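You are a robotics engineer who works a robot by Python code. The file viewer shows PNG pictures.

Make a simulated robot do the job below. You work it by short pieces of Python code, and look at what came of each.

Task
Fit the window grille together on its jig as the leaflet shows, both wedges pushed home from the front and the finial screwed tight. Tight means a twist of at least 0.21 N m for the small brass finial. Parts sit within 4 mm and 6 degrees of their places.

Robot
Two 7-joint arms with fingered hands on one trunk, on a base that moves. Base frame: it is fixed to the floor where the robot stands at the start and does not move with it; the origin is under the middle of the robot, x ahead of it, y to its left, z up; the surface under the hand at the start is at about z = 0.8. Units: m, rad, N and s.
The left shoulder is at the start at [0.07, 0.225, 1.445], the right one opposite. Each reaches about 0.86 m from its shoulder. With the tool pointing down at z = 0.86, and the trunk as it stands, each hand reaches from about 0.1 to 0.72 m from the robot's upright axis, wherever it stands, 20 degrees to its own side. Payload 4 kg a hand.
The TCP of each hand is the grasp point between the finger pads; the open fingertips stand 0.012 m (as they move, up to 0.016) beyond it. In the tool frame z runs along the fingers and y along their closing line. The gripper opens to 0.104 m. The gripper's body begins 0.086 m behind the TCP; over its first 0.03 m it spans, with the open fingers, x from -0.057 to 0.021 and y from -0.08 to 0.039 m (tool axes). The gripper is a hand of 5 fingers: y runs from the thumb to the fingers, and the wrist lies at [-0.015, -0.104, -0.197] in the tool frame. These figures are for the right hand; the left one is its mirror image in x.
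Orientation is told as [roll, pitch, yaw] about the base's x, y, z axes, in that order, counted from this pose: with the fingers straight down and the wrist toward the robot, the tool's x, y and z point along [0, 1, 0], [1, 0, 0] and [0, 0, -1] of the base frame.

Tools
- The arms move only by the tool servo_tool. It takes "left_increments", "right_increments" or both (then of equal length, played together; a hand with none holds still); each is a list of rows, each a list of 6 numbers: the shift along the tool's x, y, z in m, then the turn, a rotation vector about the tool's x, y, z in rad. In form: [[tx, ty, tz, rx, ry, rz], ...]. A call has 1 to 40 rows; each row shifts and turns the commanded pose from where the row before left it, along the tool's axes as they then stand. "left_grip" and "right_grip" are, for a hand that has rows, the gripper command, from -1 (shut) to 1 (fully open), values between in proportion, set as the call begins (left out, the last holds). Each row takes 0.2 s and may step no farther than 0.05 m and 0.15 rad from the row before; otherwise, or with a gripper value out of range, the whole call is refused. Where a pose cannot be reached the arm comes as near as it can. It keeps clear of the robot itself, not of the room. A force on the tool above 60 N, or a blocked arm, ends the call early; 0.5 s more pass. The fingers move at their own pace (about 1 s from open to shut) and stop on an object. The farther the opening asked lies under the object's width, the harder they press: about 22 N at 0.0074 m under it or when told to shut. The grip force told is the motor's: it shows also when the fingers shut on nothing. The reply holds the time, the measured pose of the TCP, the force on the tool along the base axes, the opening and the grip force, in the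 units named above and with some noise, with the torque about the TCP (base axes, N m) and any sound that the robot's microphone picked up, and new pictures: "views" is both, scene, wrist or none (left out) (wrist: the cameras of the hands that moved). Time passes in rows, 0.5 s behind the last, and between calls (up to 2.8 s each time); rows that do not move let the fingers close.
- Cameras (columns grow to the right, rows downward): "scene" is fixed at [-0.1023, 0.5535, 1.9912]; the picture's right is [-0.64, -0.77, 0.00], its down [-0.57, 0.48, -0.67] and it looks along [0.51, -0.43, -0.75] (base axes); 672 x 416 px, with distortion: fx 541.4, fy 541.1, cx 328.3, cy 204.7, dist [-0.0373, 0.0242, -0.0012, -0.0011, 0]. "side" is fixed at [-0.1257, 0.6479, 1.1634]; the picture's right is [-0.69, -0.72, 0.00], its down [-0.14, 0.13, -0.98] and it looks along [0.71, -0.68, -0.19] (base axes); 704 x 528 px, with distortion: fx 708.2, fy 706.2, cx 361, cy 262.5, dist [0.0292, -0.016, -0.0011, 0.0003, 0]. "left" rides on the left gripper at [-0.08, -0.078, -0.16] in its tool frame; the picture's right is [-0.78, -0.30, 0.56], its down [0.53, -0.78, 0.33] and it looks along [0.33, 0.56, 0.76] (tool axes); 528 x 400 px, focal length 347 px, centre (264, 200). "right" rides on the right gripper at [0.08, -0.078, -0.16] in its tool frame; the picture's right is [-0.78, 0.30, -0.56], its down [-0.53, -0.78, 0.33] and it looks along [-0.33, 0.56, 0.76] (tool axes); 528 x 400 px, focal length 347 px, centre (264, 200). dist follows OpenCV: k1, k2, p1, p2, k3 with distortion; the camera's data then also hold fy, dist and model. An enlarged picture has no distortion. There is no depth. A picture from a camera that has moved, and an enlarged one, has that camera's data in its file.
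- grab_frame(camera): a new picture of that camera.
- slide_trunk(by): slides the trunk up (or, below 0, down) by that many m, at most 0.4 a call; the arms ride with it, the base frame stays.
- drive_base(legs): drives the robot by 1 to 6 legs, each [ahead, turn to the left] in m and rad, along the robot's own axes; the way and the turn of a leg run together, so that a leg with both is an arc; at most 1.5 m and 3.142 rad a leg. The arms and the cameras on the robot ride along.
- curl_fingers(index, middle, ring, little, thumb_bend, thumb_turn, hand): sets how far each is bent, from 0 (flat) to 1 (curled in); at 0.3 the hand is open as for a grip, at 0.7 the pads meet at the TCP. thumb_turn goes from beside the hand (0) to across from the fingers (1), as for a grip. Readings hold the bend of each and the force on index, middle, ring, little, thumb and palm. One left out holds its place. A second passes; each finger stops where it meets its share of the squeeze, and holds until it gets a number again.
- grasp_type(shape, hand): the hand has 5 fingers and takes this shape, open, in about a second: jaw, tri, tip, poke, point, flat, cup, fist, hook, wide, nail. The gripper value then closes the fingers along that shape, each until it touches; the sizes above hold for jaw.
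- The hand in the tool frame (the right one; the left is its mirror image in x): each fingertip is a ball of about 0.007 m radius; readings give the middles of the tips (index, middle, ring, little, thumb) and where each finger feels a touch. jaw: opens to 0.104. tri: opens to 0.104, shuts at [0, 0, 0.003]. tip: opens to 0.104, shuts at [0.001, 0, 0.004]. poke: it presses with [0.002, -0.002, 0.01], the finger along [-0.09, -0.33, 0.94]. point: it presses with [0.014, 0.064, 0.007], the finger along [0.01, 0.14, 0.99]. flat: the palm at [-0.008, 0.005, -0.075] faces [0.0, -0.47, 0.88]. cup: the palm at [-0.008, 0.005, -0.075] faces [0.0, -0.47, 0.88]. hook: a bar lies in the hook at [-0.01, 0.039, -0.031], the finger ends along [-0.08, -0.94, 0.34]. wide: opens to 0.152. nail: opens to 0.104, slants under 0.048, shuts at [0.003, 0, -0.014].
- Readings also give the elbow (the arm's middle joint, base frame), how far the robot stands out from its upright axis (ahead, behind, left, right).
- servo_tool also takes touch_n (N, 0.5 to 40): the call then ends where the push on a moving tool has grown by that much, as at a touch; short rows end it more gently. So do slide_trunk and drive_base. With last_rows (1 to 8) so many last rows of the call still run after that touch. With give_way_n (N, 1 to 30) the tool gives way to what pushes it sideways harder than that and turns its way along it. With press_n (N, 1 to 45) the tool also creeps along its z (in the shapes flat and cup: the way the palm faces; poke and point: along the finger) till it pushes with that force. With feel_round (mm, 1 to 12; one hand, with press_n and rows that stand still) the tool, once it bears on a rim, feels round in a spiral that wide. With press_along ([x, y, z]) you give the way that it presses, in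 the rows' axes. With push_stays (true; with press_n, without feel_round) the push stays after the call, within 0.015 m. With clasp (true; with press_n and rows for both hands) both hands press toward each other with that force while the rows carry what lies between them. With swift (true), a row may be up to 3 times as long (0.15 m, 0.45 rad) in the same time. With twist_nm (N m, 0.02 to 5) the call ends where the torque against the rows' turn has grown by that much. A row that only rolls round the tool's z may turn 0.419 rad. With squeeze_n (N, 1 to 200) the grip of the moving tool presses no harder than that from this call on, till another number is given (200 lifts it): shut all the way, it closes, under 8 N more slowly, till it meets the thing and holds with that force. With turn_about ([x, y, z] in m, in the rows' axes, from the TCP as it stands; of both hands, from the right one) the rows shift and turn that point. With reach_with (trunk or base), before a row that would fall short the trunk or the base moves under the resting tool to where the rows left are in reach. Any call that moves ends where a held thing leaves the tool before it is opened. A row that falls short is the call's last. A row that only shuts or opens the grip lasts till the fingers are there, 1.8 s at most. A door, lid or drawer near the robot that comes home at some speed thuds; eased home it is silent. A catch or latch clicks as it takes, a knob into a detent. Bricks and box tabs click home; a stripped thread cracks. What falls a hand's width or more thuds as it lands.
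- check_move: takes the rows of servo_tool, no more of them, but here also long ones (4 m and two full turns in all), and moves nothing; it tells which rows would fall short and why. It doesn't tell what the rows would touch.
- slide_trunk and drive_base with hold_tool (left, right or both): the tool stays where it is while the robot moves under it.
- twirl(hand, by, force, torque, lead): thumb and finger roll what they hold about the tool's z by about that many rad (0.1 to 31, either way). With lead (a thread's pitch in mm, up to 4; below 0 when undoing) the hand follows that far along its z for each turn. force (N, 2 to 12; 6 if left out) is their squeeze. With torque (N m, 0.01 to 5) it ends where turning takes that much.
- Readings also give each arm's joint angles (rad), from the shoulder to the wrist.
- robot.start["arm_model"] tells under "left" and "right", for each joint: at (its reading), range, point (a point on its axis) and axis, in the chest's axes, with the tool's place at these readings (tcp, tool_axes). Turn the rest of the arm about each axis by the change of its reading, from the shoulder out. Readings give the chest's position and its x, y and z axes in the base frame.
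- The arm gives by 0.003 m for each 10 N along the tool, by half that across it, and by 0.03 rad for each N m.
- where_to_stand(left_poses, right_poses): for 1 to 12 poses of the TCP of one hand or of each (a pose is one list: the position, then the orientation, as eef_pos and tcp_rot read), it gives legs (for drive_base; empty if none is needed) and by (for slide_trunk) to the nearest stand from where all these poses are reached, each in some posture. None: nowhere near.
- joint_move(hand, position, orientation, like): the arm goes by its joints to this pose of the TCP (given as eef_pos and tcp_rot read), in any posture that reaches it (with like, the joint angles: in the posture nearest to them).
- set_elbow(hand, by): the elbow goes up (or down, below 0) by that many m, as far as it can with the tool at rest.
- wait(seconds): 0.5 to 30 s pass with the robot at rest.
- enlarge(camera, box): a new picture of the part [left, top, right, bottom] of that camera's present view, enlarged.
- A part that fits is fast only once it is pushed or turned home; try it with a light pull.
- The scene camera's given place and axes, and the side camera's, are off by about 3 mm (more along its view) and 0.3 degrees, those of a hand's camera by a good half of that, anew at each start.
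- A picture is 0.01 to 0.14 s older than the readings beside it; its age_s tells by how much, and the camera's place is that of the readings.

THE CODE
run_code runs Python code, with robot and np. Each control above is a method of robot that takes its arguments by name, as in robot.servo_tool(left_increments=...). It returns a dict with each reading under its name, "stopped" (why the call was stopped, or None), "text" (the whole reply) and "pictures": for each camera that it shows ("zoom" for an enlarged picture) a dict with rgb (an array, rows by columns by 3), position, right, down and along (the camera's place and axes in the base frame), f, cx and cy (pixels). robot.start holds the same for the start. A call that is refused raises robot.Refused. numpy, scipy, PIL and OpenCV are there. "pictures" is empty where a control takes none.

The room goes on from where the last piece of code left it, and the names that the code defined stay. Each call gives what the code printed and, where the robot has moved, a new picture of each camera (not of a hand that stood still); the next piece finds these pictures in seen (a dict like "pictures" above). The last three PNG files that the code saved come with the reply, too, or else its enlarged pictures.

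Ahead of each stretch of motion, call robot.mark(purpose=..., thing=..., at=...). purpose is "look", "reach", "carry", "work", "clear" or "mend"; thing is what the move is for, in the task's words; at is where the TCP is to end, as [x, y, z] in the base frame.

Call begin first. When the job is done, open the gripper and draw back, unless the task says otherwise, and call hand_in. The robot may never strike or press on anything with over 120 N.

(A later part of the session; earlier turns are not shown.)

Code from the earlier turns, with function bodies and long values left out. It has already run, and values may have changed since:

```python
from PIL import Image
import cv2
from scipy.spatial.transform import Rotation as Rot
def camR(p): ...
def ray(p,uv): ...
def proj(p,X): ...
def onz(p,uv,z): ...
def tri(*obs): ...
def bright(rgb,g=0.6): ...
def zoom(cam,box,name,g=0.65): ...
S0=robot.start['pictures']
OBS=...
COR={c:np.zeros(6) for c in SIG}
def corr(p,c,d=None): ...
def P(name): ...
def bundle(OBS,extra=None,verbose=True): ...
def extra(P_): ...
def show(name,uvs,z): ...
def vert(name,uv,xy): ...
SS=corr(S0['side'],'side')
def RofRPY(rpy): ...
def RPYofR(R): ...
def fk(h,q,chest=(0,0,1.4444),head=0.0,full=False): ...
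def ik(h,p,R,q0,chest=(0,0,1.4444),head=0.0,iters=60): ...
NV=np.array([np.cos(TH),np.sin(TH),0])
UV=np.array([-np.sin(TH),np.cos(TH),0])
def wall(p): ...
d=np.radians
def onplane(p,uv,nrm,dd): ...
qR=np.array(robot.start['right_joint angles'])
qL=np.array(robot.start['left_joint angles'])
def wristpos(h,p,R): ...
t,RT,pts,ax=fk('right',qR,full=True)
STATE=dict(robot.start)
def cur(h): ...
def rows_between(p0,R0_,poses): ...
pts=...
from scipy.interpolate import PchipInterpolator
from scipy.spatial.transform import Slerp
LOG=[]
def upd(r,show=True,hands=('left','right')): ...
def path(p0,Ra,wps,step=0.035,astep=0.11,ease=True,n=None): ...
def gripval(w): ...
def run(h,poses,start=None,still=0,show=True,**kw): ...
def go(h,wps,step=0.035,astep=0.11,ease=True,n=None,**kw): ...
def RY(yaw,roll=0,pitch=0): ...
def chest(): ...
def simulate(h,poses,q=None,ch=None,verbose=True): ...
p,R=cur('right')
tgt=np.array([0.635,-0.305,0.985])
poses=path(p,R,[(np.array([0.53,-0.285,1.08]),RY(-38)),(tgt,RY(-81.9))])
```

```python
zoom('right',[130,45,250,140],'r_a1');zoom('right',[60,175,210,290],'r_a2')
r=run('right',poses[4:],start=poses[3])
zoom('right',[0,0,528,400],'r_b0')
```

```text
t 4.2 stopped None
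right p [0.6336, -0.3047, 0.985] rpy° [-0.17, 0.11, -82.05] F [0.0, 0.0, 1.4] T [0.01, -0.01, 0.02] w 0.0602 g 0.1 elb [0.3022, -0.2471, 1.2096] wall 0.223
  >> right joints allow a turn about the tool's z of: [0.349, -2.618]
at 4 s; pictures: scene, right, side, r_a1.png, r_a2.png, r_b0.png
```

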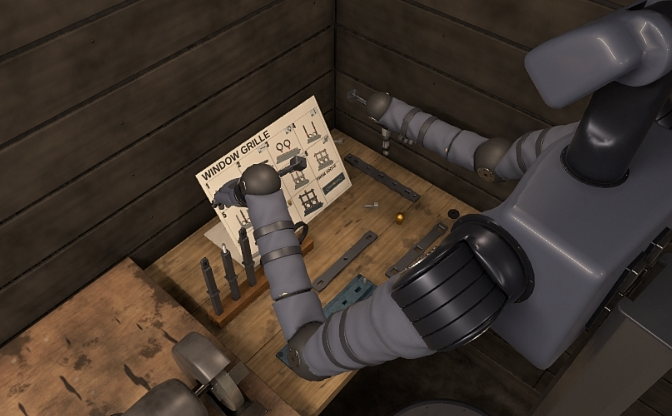

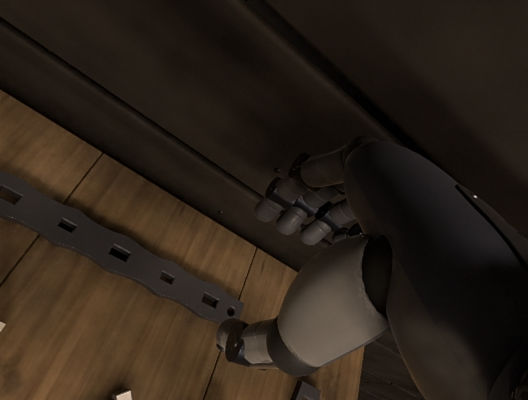

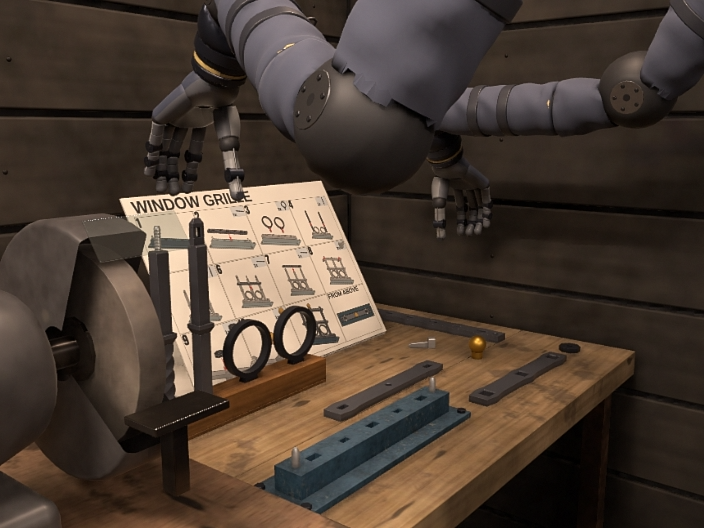

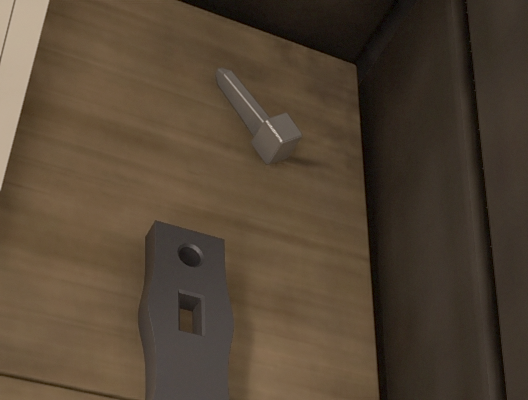

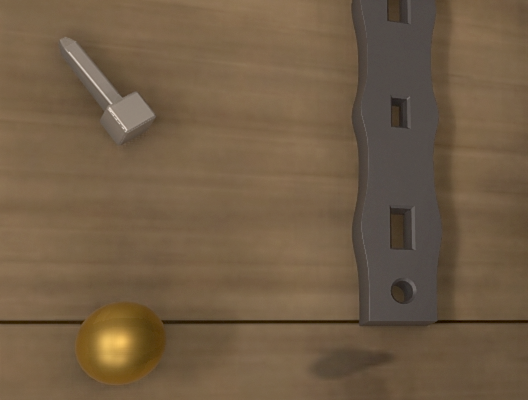

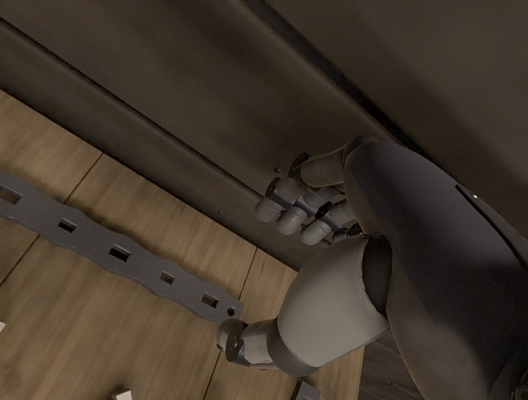

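```python
zoom('right',[0,160,150,290],'r_b1');zoom('right',[120,195,270,335],'r_b2');zoom('side',[405,140,525,250],'s_b3')
TIPS_b=(cur('right'),np.array(STATE['right_fingertips']))
for uv in [(458,160),(432,270),(378,240)]:
    print([ (round(NV@X,3),round(UV@X,3),round(X[2],3)) for X in [onplane(P('s_under'),uv,NV,n_) for n_ in (0.31,0.33,0.35,0.37)]])
def arc(ch,hd,a,th,s=1):
    a*=s;th*=s
    dx,dy=(a*np.sin(th)/th,a*(1-np.cos(th))/th) if abs(th)>1e-6 else (a,0)
    return np.array(ch)+np.array([np.cos(hd)*dx-np.sin(hd)*dy,np.sin(hd)*dx+np.cos(hd)*dy,0]),hd+th
c,hd=chest(); print(c,hd)
ql=np.array(STATE['left_joint angles']);qr=np.array(STATE['right_joint angles'])
for s in np.linspace(0,1,6):
    cc=arc(c,hd,0.12,0.42,s)
    ql,e,pl=ik('left',*cur('left'),ql,*cc);qr,e2,pr=ik('right',*cur('right'),qr,*cc)
    print(np.round(cc[0],3),np.round(ql,2),np.round(pl[3],3),'|',np.round(qr,2),np.round(pr[3],3),round(wall(pr[3]),3))
simulate('right',path(*cur('right'),[([0.6875,-0.322,0.87],RY(-81.9)),([0.6875,-0.322,0.812],RY(-81.9))]),qr,cc)
```

```text
[(np.float64(0.31), np.float64(-0.438), np.float64(0.743)), (np.float64(0.33), np.float64(-0.503), np.float64(0.718)), (np.float64(0.35), np.float64(-0.567), np.float64(0.693)), (np.float64(0.37), np.float64(-0.632), np.float64(0.668))]
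[(np.float64(0.31), np.float64(-0.404), np.float64(0.685)), (np.float64(0.33), np.float64(-0.467), np.float64(0.657)), (np.float64(0.35), np.float64(-0.529), np.float64(0.628)), (np.float64(0.37), np.float64(-0.592), np.float64(0.6))]
[(np.float64(0.31), np.float64(-0.309), np.float64(0.737)), (np.float64(0.33), np.float64(-0.366), np.float64(0.711)), (np.float64(0.35), np.float64(-0.424), np.float64(0.686)), (np.float64(0.37), np.float64(-0.481), np.float64(0.661))]
[ 0.0001 -0.0004  1.4443] -0.001
[ 0.    -0.     1.444] [ 0.45  0.26 -0.3   1.69  0.19 -1.43  0.32] [0.227 0.304 1.164] | [ 0.71  0.08 -0.27  0.88 -0.41 -1.57  1.59] [ 0.298 -0.247  1.206] 0.224
[0.024 0.001 1.444] [ 0.45  0.21 -0.37  1.71  0.17 -1.44  0.32] [0.229 0.304 1.161] | [ 0.54  0.18 -0.21  1.16 -0.38 -1.68  1.56] [ 0.299 -0.259  1.175] 0.212
[0.048 0.004 1.444] [ 0.45  0.15 -0.44  1.73  0.14 -1.45  0.32] [0.23  0.304 1.158] | [ 0.38  0.27 -0.13  1.37 -0.35 -1.75  1.56] [ 0.302 -0.269  1.156] 0.201
[0.071 0.009 1.444] [ 0.45  0.09 -0.52  1.74  0.12 -1.46  0.32] [0.231 0.304 1.155] | [ 0.22  0.35 -0.03  1.54 -0.31 -1.79  1.56] [ 0.306 -0.278  1.145] 0.192
[0.094 0.015 1.444] [ 0.44  0.04 -0.59  1.75  0.1  -1.47  0.31] [0.233 0.304 1.153] | [ 0.04  0.4   0.09  1.69 -0.26 -1.82  1.58] [ 0.308 -0.285  1.142] 0.184
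[0.117 0.024 1.444] [ 0.43 -0.02 -0.67  1.76  0.07 -1.48  0.31] [0.234 0.304 1.151] | [-0.14  0.42  0.23  1.81 -0.21 -1.82  1.6 ] [ 0.309 -0.289  1.146] 0.181
0 [ 0.642 -0.307  0.975] q [-0.12  0.42  0.23  1.76 -0.21 -1.78  1.6 ] e0.0000 elb [ 0.314 -0.287  1.145] wall 0.182
3 [ 0.683 -0.32   0.903] q [ 0.01  0.42  0.17  1.39 -0.23 -1.53  1.66] e0.0000 elb [ 0.35  -0.269  1.145] wall 0.194
6 [ 0.688 -0.322  0.824] q [ 0.12  0.39  0.11  1.03 -0.29 -1.28  1.76] e0.0000 elb [ 0.374 -0.246  1.144] wall 0.214
7 [ 0.688 -0.322  0.812] q [ 0.14  0.38  0.1   0.96 -0.3  -1.24  1.78] e0.0000 elb [ 0.379 -0.241  1.144] wall 0.217
at 4 s; pictures: r_b1.png, r_b2.png, s_b3.png
```

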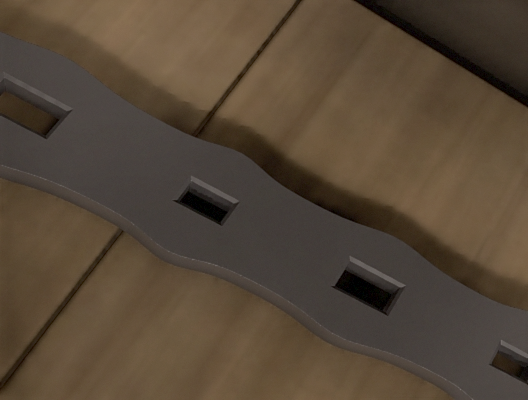

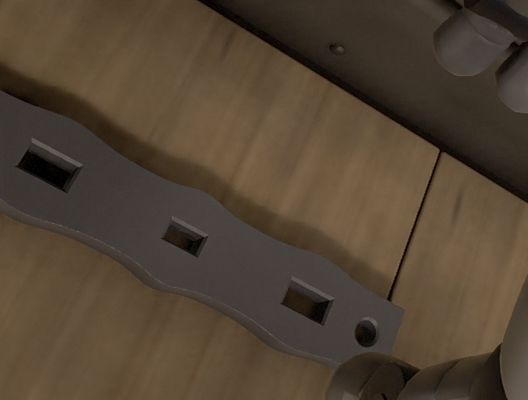

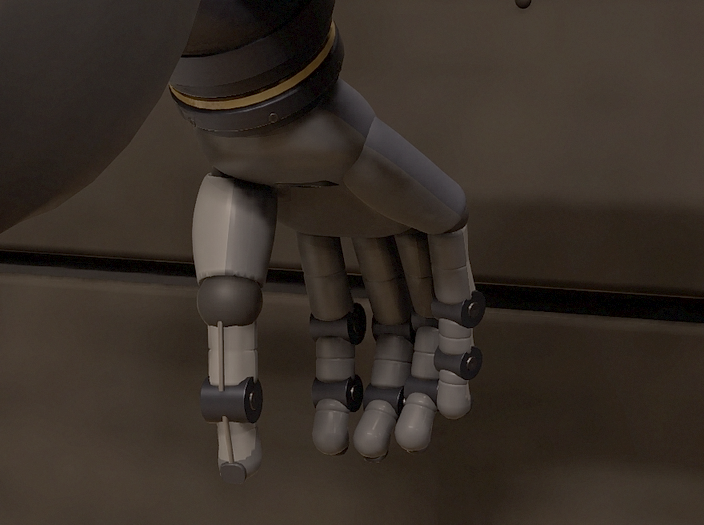

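```python
OBS['br_h1']['r_a1']=(190.5,255);OBS['br_fl']['r_a1']=(156,221);OBS['br_fr']['r_a1']=(224,239.5);OBS['w2_head']['r_a1']=(284,128)
OBS['br_h0']['r_a2']=(403.5,291);OBS['br_nl']['r_a2']=(369,324);OBS['br_nr']['r_a2']=(437,321);OBS['fin']['r_a2']=(121,343);OBS['w1_head']['r_a2']=(132,112)
OBS['br_h0']['r_b2']=(367.5,332.5);OBS['br_nr']['r_b2']=(404,309);OBS['br_c']['r_b1']=(368.5,285.5);OBS['br_c']['r_b2']=(49.5,165)
OBS['nail']={'c_rail':(544,161),'s_rail':(571,196),'r_rail':(316,330),'r_b2':(337,49)}
OBS['seam1']={'c_rail':(643,254),'r_b2':(441,152)}
def extra(P_):
    r=[]
    for grp in (['br_h0','br_h1','br_c','br_nl','br_nr','br_fl','br_fr'],['mr_R','mr_C','mr_L','mr_Rf','mr_Rn','mr_Lf'],['tr_R','tr_C','tr_L','tr_Rf','tr_Rn','tr_Ln'],['jR','jrR']):
        z=np.array([P_[g][2] for g in grp]); r+=list((z-z.mean())/0.0003)
    return r
PT=bundle(OBS,extra,False)
for k in ['br_h0','br_h1','br_c','br_nl','br_nr','pinR','jR','fin','nail','w2_head']: print(k,PT[k],{n:np.round(proj(P(n),PT[k])[0]-uv,1).tolist() for n,uv in OBS[k].items()})
print(COR)
(p,R),tp=TIPS_b
print(proj(P('s_b3'),p+tp@R.T))
robot.mark(purpose='reach',thing='bottom rail',at=[0.6875,-0.322,0.813])
r=upd(robot.drive_base(legs=[[0.105,0.45]],hold_tool='both'))
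print(STATE['robot x, y, heading'],STATE['chest position'],STATE['stands out'])
```

```text
br_h0 [ 0.5641 -0.3382  0.8139] {'r_rail': [-0.3, 0.2], 'c_rail': [-0.0, -0.4], 's_rail': [0.8, 0.3], 'r_a2': [-0.5, 0.1], 'r_b2': [-1.6, -0.3]}
br_h1 [ 0.814  -0.3026  0.8138] {'r_rail': [0.1, -0.5], 'c_rail': [0.0, -0.3], 'r_w2': [-0.6, 0.0], 'c_w2': [-0.0, 0.2], 'r_a1': [0.5, 0.2]}
br_c [ 0.6884 -0.3203  0.8137] {'r_rail': [0.9, 0.7], 'c_rail': [-0.2, -0.2], 's_rail': [-0.2, -0.7], 'r_b1': [0.3, 0.5], 'r_b2': [-0.2, 0.6]}
br_nl [ 0.5502 -0.3264  0.8138] {'c_rail': [-0.1, 1.8], 's_rail': [0.8, -0.2], 'r_a2': [0.6, -2.8]}
br_nr [ 0.5545 -0.3536  0.8138] {'r_rail': [2.4, -0.8], 'c_rail': [1.1, 0.8], 's_rail': [-0.4, -0.3], 'r_a2': [-0.2, -0.4], 'r_b2': [-0.0, 1.2]}
pinR [ 0.4242 -0.0071  0.8544] {'s_jigR': [0.0, 0.6], 's_top': [0.1, -0.6], 'c_top': [-0.6, 0.0], 'c_jig': [0.4, -0.0]}
jR [0.4201 0.0188 0.8352] {'s_jigR': [0.5, 0.4], 's_top': [-0.4, -0.2], 'c_top': [0.3, 0.1], 'c_jig': [-0.5, -0.3]}
fin [ 0.5279 -0.2394  0.8243] {'s_rail': [0.3, -0.6], 's_mid': [-0.4, 0.6], 'c_mid': [0.1, 0.6], 'c_top': [0.2, -0.8], 'r_top': [-0.8, -0.4], 'r_a2': [0.7, 0.1]}
nail [ 0.6318 -0.4217  0.8164] {'c_rail': [-0.3, 0.4], 's_rail': [-0.4, -0.2], 'r_rail': [-0.4, 0.9], 'r_b2': [0.7, -0.9]}
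w2_head [ 0.8914 -0.3316  0.8184] {'c_w2': [-0.0, 0.0], 'r_w2': [-0.7, -0.2], 'r_a1': [0.7, 0.0]}
{'side': array([-0.0003,  0.0008,  0.0044,  0.0028,  0.0027,  0.0001]), 'scene': array([ 0.001 ,  0.0001, -0.0022, -0.0015, -0.0008,  0.0015]), 'right': array([-0.0003, -0.0011,  0.0002,  0.0017, -0.0019,  0.0005]), 'left': array([-0.,  0.,  0., -0.,  0.,  0.])}
[[332.2387 441.6561]
 [374.4371 444.28  ]
 [414.7678 440.783 ]
 [459.2636 408.2485]
 [240.5011 462.4452]]
t 8.9 stopped None
left p [0.6003, 0.1999, 1.0906] rpy° [-0.06, 0.0, 0.29] F [-0.3, -0.6, -0.1] T [-0.02, 0.05, 0.0] w 0.1036 g 0.1 elb [0.2289, 0.2984, 1.1582] wall 0.774
right p [0.6388, -0.3005, 0.9851] rpy° [0.06, 0.17, -81.36] F [0.6, -0.7, -0.3] T [0.01, 0.0, -0.03] w 0.0602 g 0.1 elb [0.3103, -0.285, 1.1458] wall 0.184
[0.0995, 0.0238, 0.459] [0.1041, 0.0243, 1.4439] [0.604, 0.27, 0.308, 0.593]
at 9 s; pictures: scene, right, left, side
```

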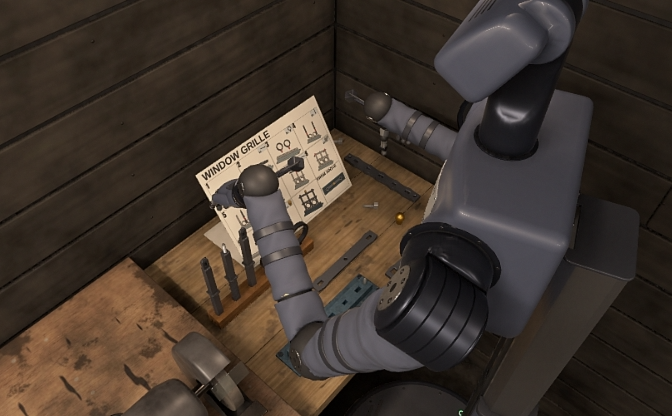

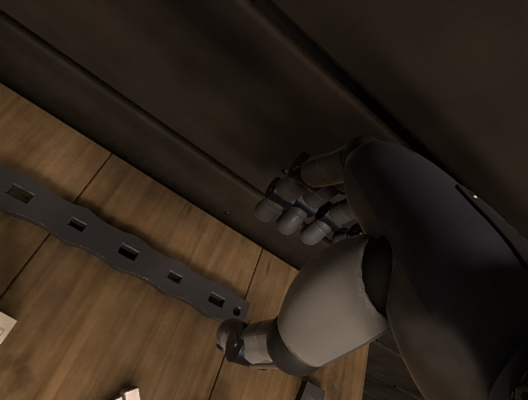

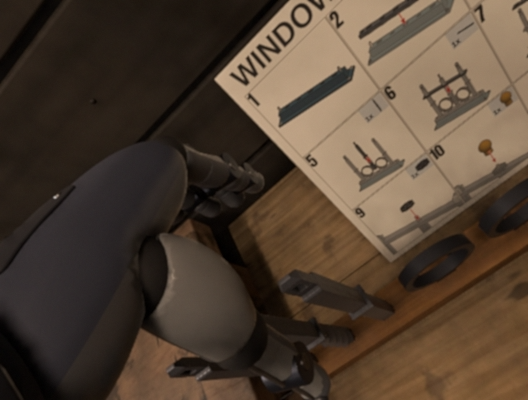

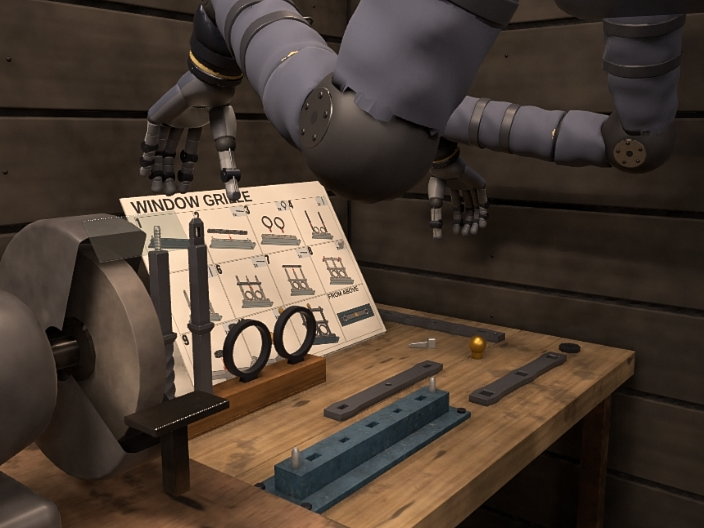

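```python
r=upd(robot.grasp_type(shape='tri',hand='right'),hands=('right',)); print(STATE['right_fingertips'],STATE['right_bend'])
ctr=(PT['br_h0']+PT['br_h1'])/2; dv=PT['br_h1']-PT['br_h0']; yawr=np.degrees(np.arctan2(dv[1],dv[0])); print(ctr,yawr)
r=go('right',[([ctr[0]-0.006,ctr[1]+0.002,0.90],RY(yawr-90)),([ctr[0],ctr[1],0.85],RY(yawr-90))],grip=gripval(0.056))
print(STATE['right_fingertips'],STATE['right_bend'])
zoom('right',[100,120,400,350],'r_c1');zoom('side',[370,240,500,345],'s_c2')
```

```text
t 9.8 stopped None
right p [0.6386, -0.3005, 0.9851] rpy° [0.06, 0.17, -81.36] F [-0.6, 0.0, 0.0] T [-0.03, 0.0, 0.0] w 0.1017 g 0.1 elb [0.3103, -0.285, 1.1458] wall 0.184
[[0.009, 0.0572, 0.0035], [-0.0088, 0.0578, 0.0037], [-0.0246, -0.0068, -0.0518], [-0.0376, -0.0081, -0.0563], [-0.0009, -0.0586, 0.0012]] [0.31, 0.31, 0.93, 0.92, 0.33, 0.98]
[ 0.6891 -0.3204  0.8138] 8.103947244108678
t 12.5 stopped None
right p [0.6929, -0.3209, 0.8498] rpy° [0.06, 0.0, -81.99] F [-0.5, 0.2, 0.3] T [-0.02, 0.01, 0.0] w 0.0548 g 0.0 elb [0.3712, -0.2466, 1.1444] wall 0.214
  >> right joints allow a turn about the tool's z of: [0.873, -1.571]
[[0.0088, 0.0349, 0.0044], [-0.0077, 0.0346, 0.0031], [-0.0247, -0.0069, -0.0543], [-0.0368, -0.0079, -0.061], [-0.0001, -0.0364, 0.0039]] [0.48, 0.48, 0.95, 0.96, 0.49, 1.0]
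at 12 s; pictures: scene, right, side, r_c1.png, s_c2.png
```

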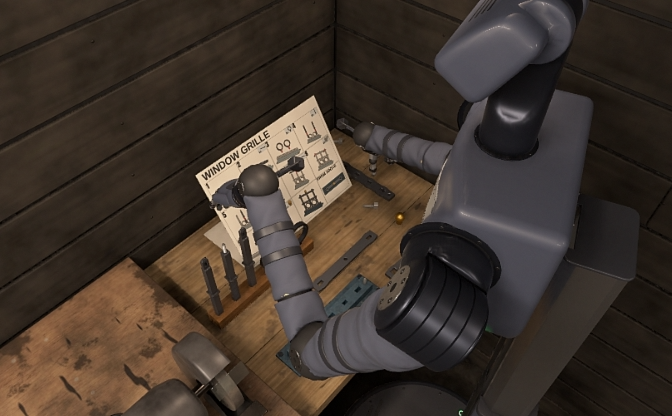

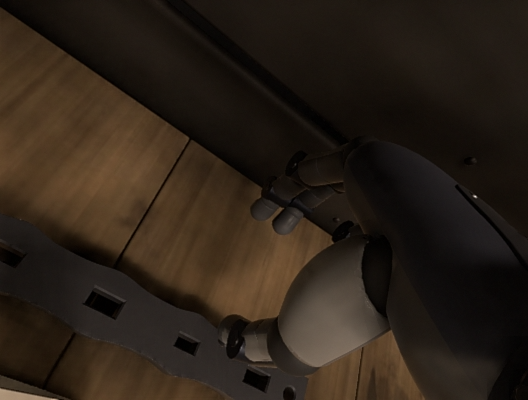

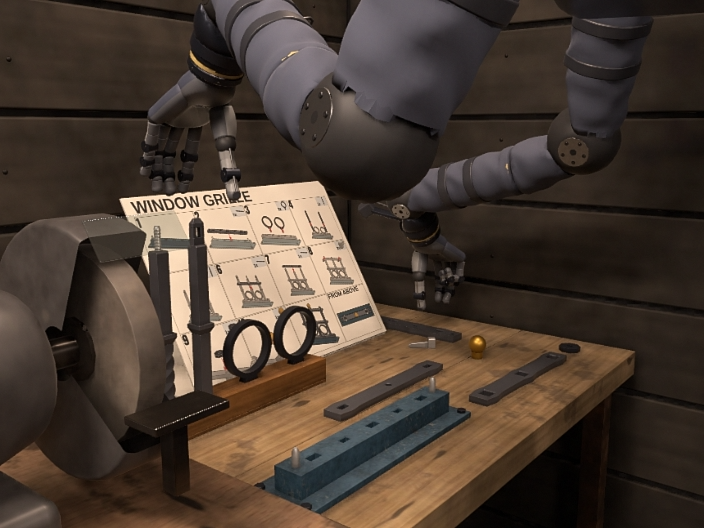

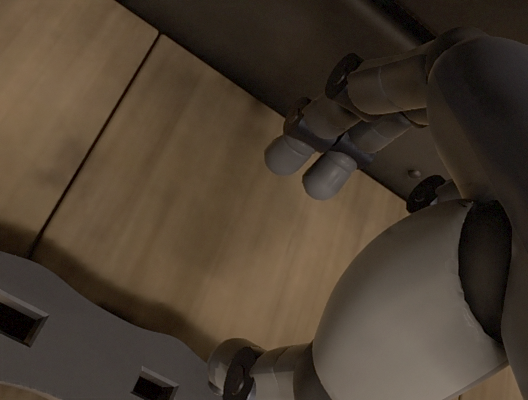

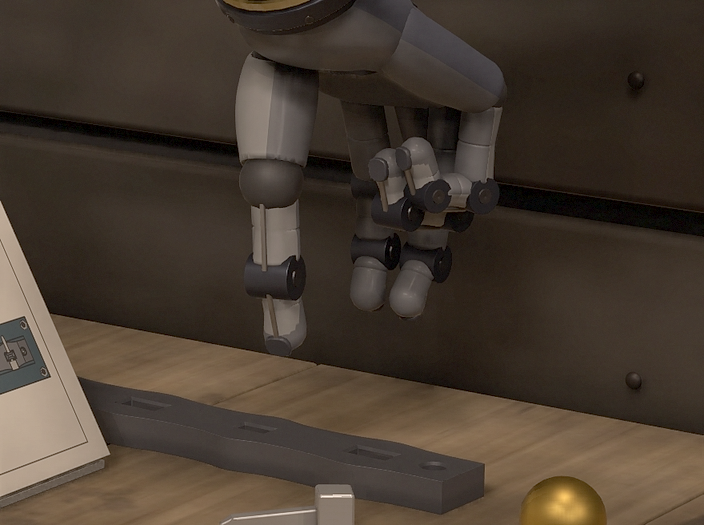

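```python
zoom('scene',[335,145,435,210],'c_rail2');zoom('side',[370,295,520,365],'s_rail2');zoom('right',[60,250,320,400],'r_c3',0.55)
```

```text
at 12 s; pictures: c_rail2.png, s_rail2.png, r_c3.png
```

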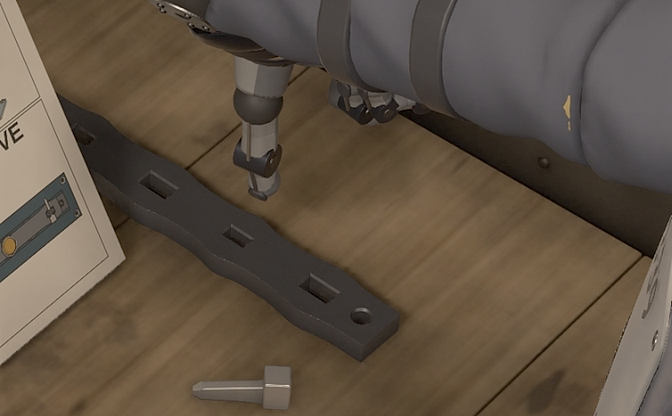

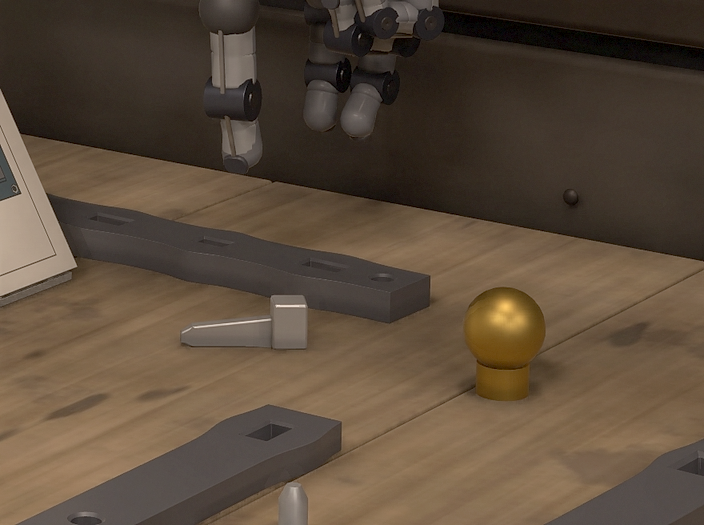

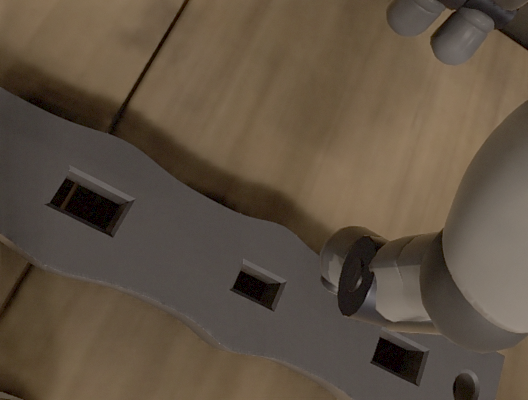

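```python
zr=0.8138
for nm,pts_ in [('c_rail2',[(361,316),(318,288),(237.5,236),(159.5,185),(82,135)]),('s_rail2',[(381,277),(323,264),(216,241.5),(112,219)]),('r_c3',[(467,386),(400,357),(258.5,285),(90.5,202)])]:
    print(nm,[np.round(onz(P(nm),u,zr),4).tolist() for u in pts_])
print(tri((P('c_rail2'),(361,316)),(P('s_rail2'),(381,277)),(P('r_c3'),(467,386))),tri((P('c_rail2'),(159.5,185)),(P('s_rail2'),(112,219)),(P('r_c3'),(90.5,202))))
print('leaflet corner',tri((P('c_rail2'),(125,262)),(P('s_rail2'),(77,266)),(P('r_rail'),(128,85))))
SS=corr(S0['side'],'side');SC=corr(S0['scene'],'scene')
zoom('scene',[285,80,385,150],'c_lt');zoom('side',[290,165,400,250],'s_lt');zoom('right',[0,200,270,400],'r_c4',0.5)
```

```text
c_rail2 [[0.6171, -0.2847, 0.8138], [0.6429, -0.2818, 0.8138], [0.6921, -0.2761, 0.8138], [0.7413, -0.2707, 0.8138], [0.7913, -0.2648, 0.8138]]
s_rail2 [[0.618, -0.2854, 0.8138], [0.6437, -0.2832, 0.8138], [0.6917, -0.2774, 0.8138], [0.7413, -0.2721, 0.8138]]
r_c3 [[0.6176, -0.2876, 0.8138], [0.6434, -0.2834, 0.8138], [0.6929, -0.2779, 0.8138], [0.7424, -0.2718, 0.8138]]
(array([ 0.618 , -0.2864,  0.8134]), [1.1, 0.6, 1.4]) (array([ 0.742 , -0.2719,  0.8133]), [0.7, 0.8, 0.4])
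leaflet corner (array([ 0.7195, -0.2294,  0.8076]), [1.5, 0.5, 1.3])
at 12 s; pictures: c_lt.png, s_lt.png, r_c4.png
```

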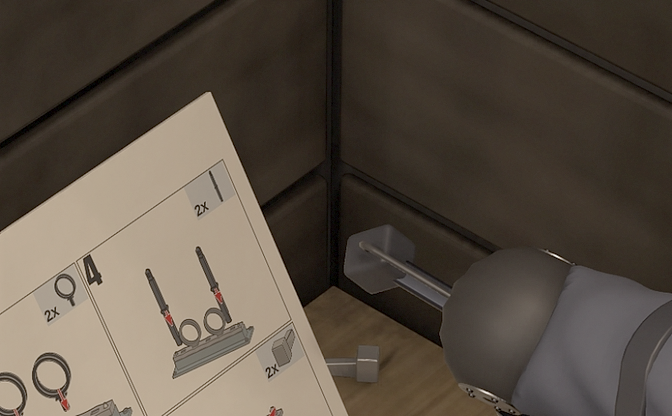

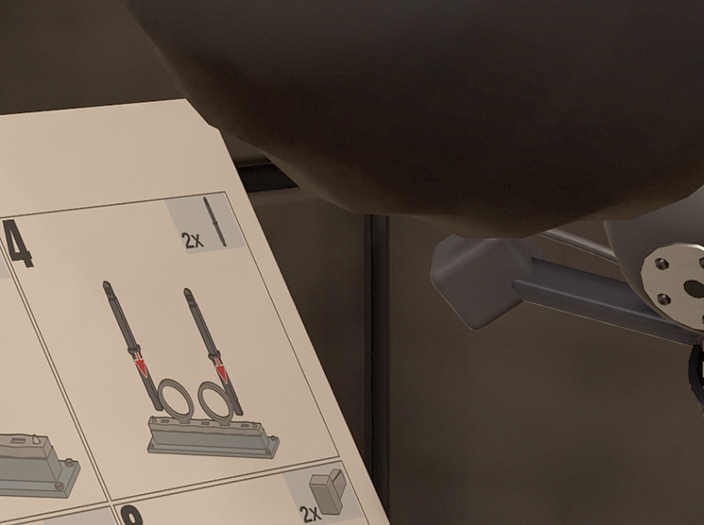

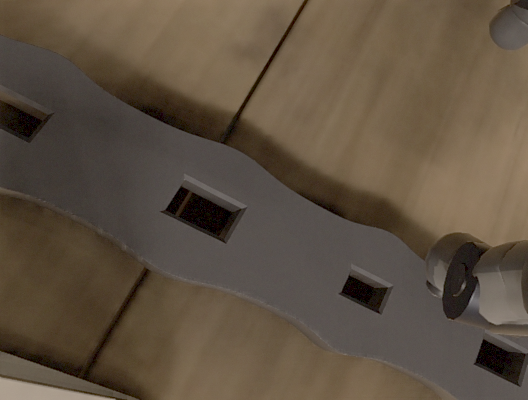

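```python
yr=6.7; rd=np.array([np.cos(d(yr)),np.sin(d(yr)),0])
g=np.array([0.6925,-0.2777,0.0])
robot.mark(purpose='reach',thing='bottom rail',at=[0.6925,-0.2777,0.814])
r=go('right',[(g+[0,-0.004,0.843],RY(yr-90)),(g+[0,0,0.826],RY(yr-90))],step=0.025,grip=gripval(0.048))
r=go('right',[(g+[0,0,0.811],RY(yr-90))],step=0.004,ease=False,touch_n=3)
print(STATE['right_fingertips'],STATE['right_finger forces'])
zoom('side',[370,270,490,360],'s_d1');zoom('right',[130,150,390,350],'r_d2',0.55)
```

```text
t 14.5 stopped None
right p [0.6883, -0.2774, 0.8277] rpy° [0.06, 0.0, -83.25] F [0.4, 0.5, -0.4] T [0.02, 0.0, 0.0] w 0.0468 g 0.0 elb [0.3735, -0.2155, 1.1426] wall 0.244
  >> right joints allow a turn about the tool's z of: [0.873, -1.745]
t 16.3 stopped stopped in row 5 (right hand): the force on the tool changed by as much as was asked; the commanded pose now lies on the row's line, as far along as the tool got
right p [0.6932, -0.2783, 0.812] rpy° [0.06, 0.0, -83.25] F [-0.7, -0.6, 0.6] T [0.03, -0.02, 0.01] w 0.048 g 0.0 elb [0.3886, -0.2098, 1.1444] wall 0.247
  >> right joints allow a turn about the tool's z of: [0.524, -1.745] | stopped in row 5 (right hand): the force on the tool changed by as much as was asked; the commanded pose now lies on the row's line, as far along as the tool got
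[[0.008, 0.0306, 0.0037], [-0.0098, 0.0302, 0.0039], [-0.0254, -0.0067, -0.0558], [-0.036, -0.0085, -0.0615], [0.0006, -0.0323, 0.0032]] [0.0, 0.2, 0.1, 0.0, 0.3, 0.0]
at 16 s; pictures: scene, right, side, s_d1.png, r_d2.png
```

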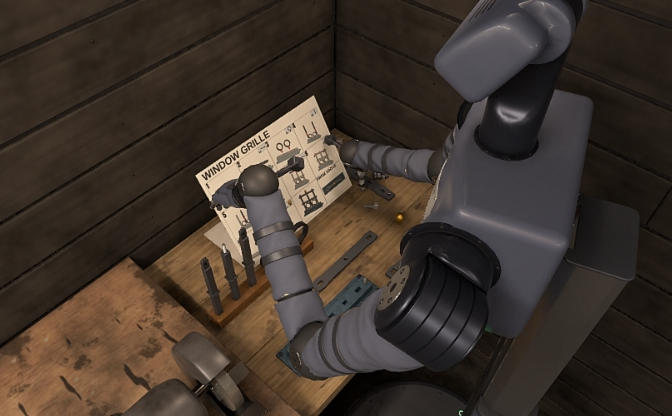

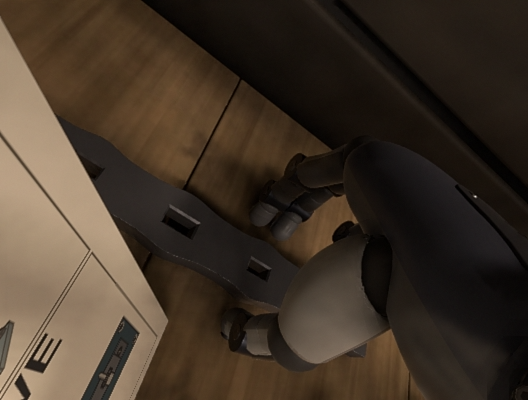

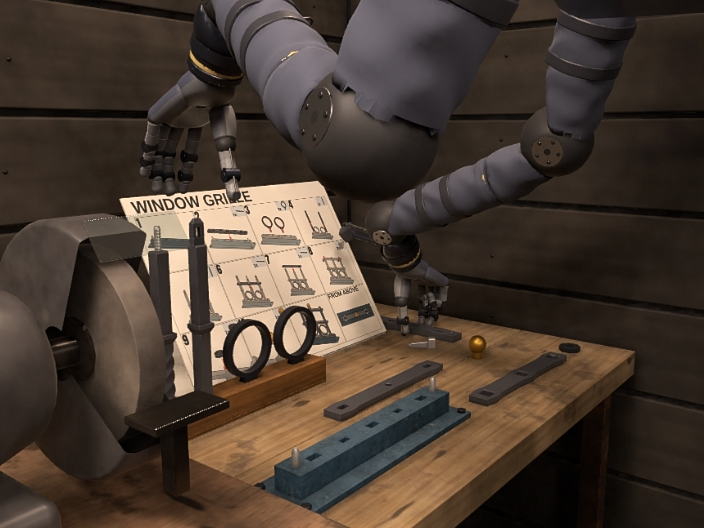

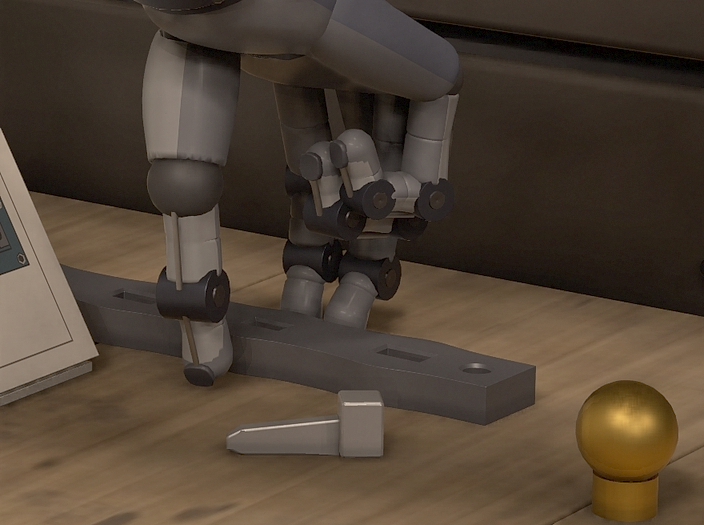

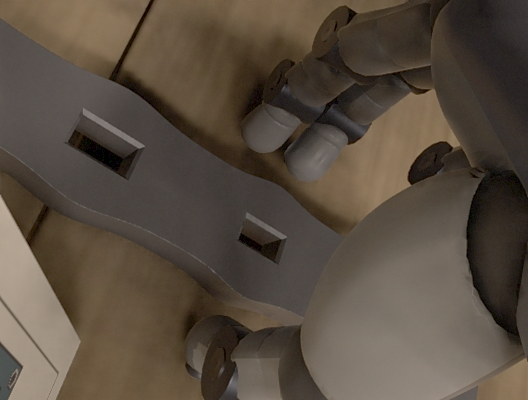

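```python
CMD={'right':cur('right'),'left':cur('left')}
def run(h,poses,start=None,still=0,show=True,**kw):
    p0,Ra=start or CMD[h]
    rw=rows_between(p0,Ra,poses)+[[0.]*6]*still
    if 'grip' in kw: kw[h+'_grip']=kw.pop('grip')
    kw[h+'_increments']=rw
    r=upd(robot.servo_tool(**kw),show,(h,))
    if r['stopped'] or any(k in kw for k in('press_n','give_way_n','feel_round')): CMD[h]=cur(h)
    elif poses: CMD[h]=(np.array(poses[-1][0],float),poses[-1][1])
    return r
def go(h,wps,step=0.035,astep=0.11,ease=True,n=None,**kw):
    p0,Ra=CMD[h]; return run(h,path(p0,Ra,wps,step,astep,ease,n),**kw)
def rest(t=0.5,hands=('right',)): return upd(robot.wait(seconds=t),True,hands)
robot.mark(purpose='mend',thing='bottom rail',at=[0.633,-0.295,0.8135])
p,R=CMD['right']
r=run('right',[(p+[0,0.0004,0.0005],R)],still=3,grip=-1)
print(STATE['right_fingertips'],STATE['right_finger forces'])
r=go('right',[(np.array([0.633,-0.295,0.8145]),RY(-83))],step=0.016,still=3)
print(STATE['right_fingertips'],STATE['right_finger forces'])
zoom('side',[370,270,520,370],'s_e1');zoom('right',[0,100,330,350],'r_e2',0.55)
```

```text
t 17.6 stopped None
right p [0.6926, -0.2775, 0.8125] rpy° [0.06, 0.11, -83.25] F [-0.9, 1.9, -0.1] T [0.04, -0.01, 0.04] w 0.0261 g 22.1 elb [0.3867, -0.2112, 1.143] wall 0.246
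  >> right joints allow a turn about the tool's z of: [0.524, -1.745]
[[0.0088, 0.0192, 0.004], [-0.0093, 0.0202, 0.0039], [-0.0255, -0.0071, -0.0559], [-0.0351, -0.008, -0.0632], [-0.0002, -0.0231, 0.0025]] [4.1, 5.5, 0.0, 0.0, 11.2, 0.0]
t 19.6 stopped None
right p [0.6333, -0.2964, 0.812] rpy° [-0.06, 0.0, -83.25] F [-0.6, 0.2, -5.4] T [-0.02, 0.02, 0.04] w 0.0235 g 22.5 elb [0.3228, -0.2364, 1.1341] wall 0.231
  >> right joints allow a turn about the tool's z of: [1.222, -3.142]
[[0.0092, 0.0185, 0.0036], [-0.0081, 0.0202, 0.0037], [-0.0254, -0.0052, -0.0659], [-0.0362, -0.0063, -0.0698], [-0.0008, -0.0218, 0.0026]] [9.0, 11.2, 0.0, 0.0, 19.5, 0.0]
at 20 s; pictures: scene, right, side, s_e1.png, r_e2.png
```

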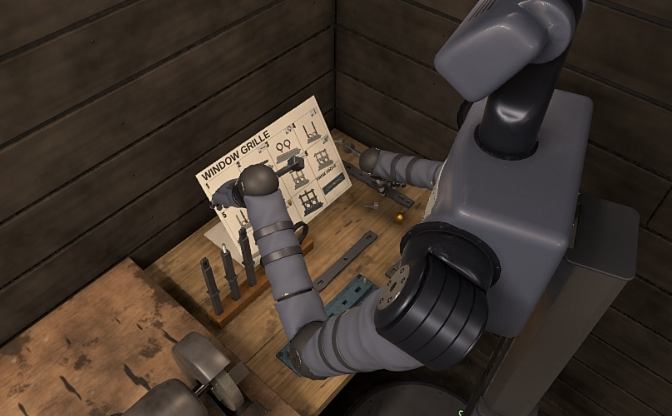

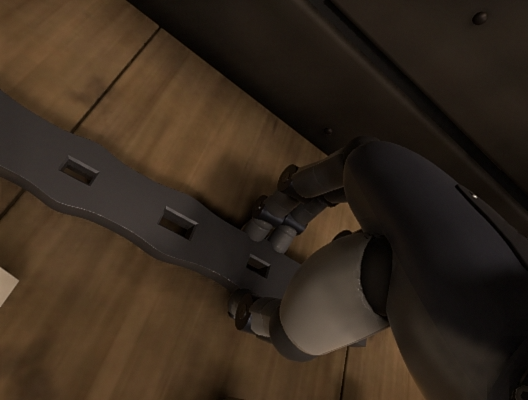

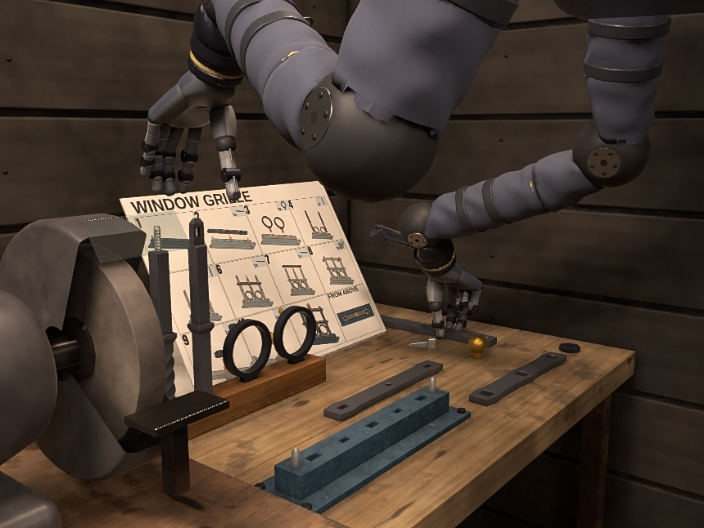

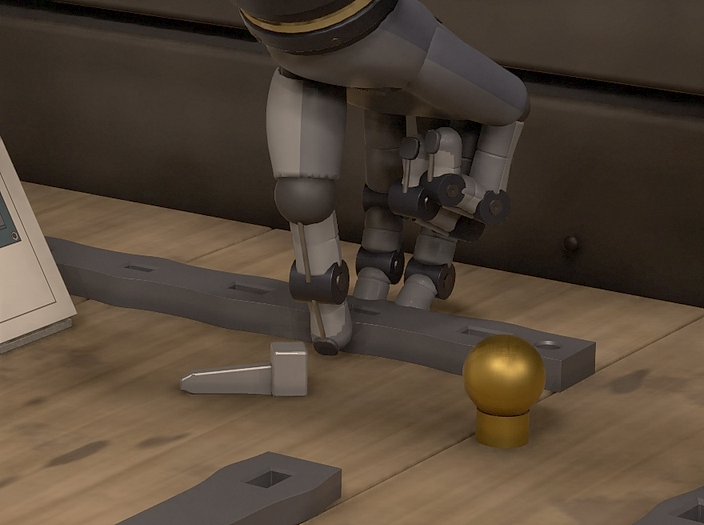

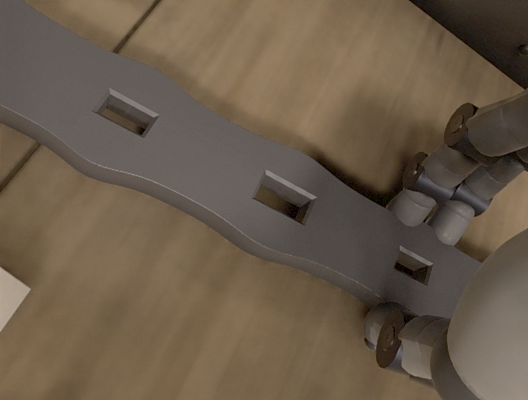

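```python
zr=0.8133
a=[onz(P('r_e2'),u,zr) for u in [(414,266),(284.5,198),(126,113.5)]]; print(a)
b=[onz(P('s_e1'),u,zr) for u in [(547,344),(249,288),(139,268)]]; print(b)
dv=a[2]-a[0]; yr=np.degrees(np.arctan2(dv[1],dv[0])); print(yr, np.degrees(np.arctan2(*(b[2]-b[0])[[1,0]])))
```

```text
[array([ 0.6329, -0.2954,  0.8133]), array([ 0.6828, -0.2865,  0.8133]), array([ 0.7324, -0.278 ,  0.8133])]
[array([ 0.5616, -0.3101,  0.8133]), array([ 0.6847, -0.2884,  0.8133]), array([ 0.7333, -0.279 ,  0.8133])]
9.957665028224179 10.259608753315169
at 20 s; pictures: none, as the robot has not moved
```

```python
robot.mark(purpose='mend',thing='bottom rail',at=[0.683,-0.2867,0.8127])
p,R=CMD['right']
c=np.array([0.683,-0.2867,0.8127]); Rg=RY(10-90)
poses=[(p+[0,0,-0.0015],R),(p+[0,0,-0.0015],R)]+path(p+[0,0,-0.001],R,[((p+c)/2+[0,0,0.001],RY(-81.5)),(c,Rg)],step=0.016)
r=run('right',poses,grip=gripval(0.047),still=1)
r=run('right',[],still=5,grip=-1)
print(STATE['right_fingertips'],STATE['right_finger forces'])
robot.mark(purpose='carry',thing='bottom rail',at=[0.405,0.118,0.847])
r=go('right',[(c+[-0.003,0,0.012],Rg),(c+[-0.035,-0.005,0.05],Rg)],step=0.014,still=3)
print(STATE['right_fingertips'],STATE['right_finger forces'])
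zoom('side',[370,250,560,370],'s_f1');zoom('right',[0,100,400,400],'r_f2',0.55)
```

```text
t 21.6 stopped None
right p [0.6837, -0.288, 0.8126] rpy° [-0.17, 0.0, -80.21] F [0.0, 0.4, 0.0] T [-0.03, 0.0, -0.01] w 0.0462 g 0.0 elb [0.3709, -0.2233, 1.1399] wall 0.237
  >> right joints allow a turn about the tool's z of: [0.698, -1.745]
t 23.7 stopped None
right p [0.6837, -0.2882, 0.8121] rpy° [-0.06, 0.0, -80.1] F [0.3, -0.5, -0.4] T [-0.03, 0.01, 0.03] w 0.0254 g 21.7 elb [0.3709, -0.2233, 1.1399] wall 0.237
  >> right joints allow a turn about the tool's z of: [0.698, -1.745]
[[0.0089, 0.0202, 0.0043], [-0.0088, 0.0203, 0.0034], [-0.0256, -0.0056, -0.0644], [-0.0365, -0.0067, -0.0696], [-0.0001, -0.0222, 0.0026]] [10.2, 10.7, 0.0, 0.1, 20.3, 0.0]
t 25.8 stopped None
right p [0.6497, -0.291, 0.8635] rpy° [-0.06, 0.06, -80.21] F [0.1, 1.2, -7.4] T [0.02, -0.03, -0.01] w 0.0246 g 22.4 elb [0.3206, -0.2505, 1.1327] wall 0.217
  >> right joints allow a turn about the tool's z of: [1.92, -1.92]
[[0.0089, 0.0202, 0.0043], [-0.0088, 0.0203, 0.0034], [-0.0255, -0.005, -0.0652], [-0.0366, -0.0059, -0.0697], [-0.0001, -0.0222, 0.0026]] [9.4, 10.4, 0.0, 0.0, 20.0, 0.0]
at 26 s; pictures: scene, right, side, s_f1.png, r_f2.png
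```

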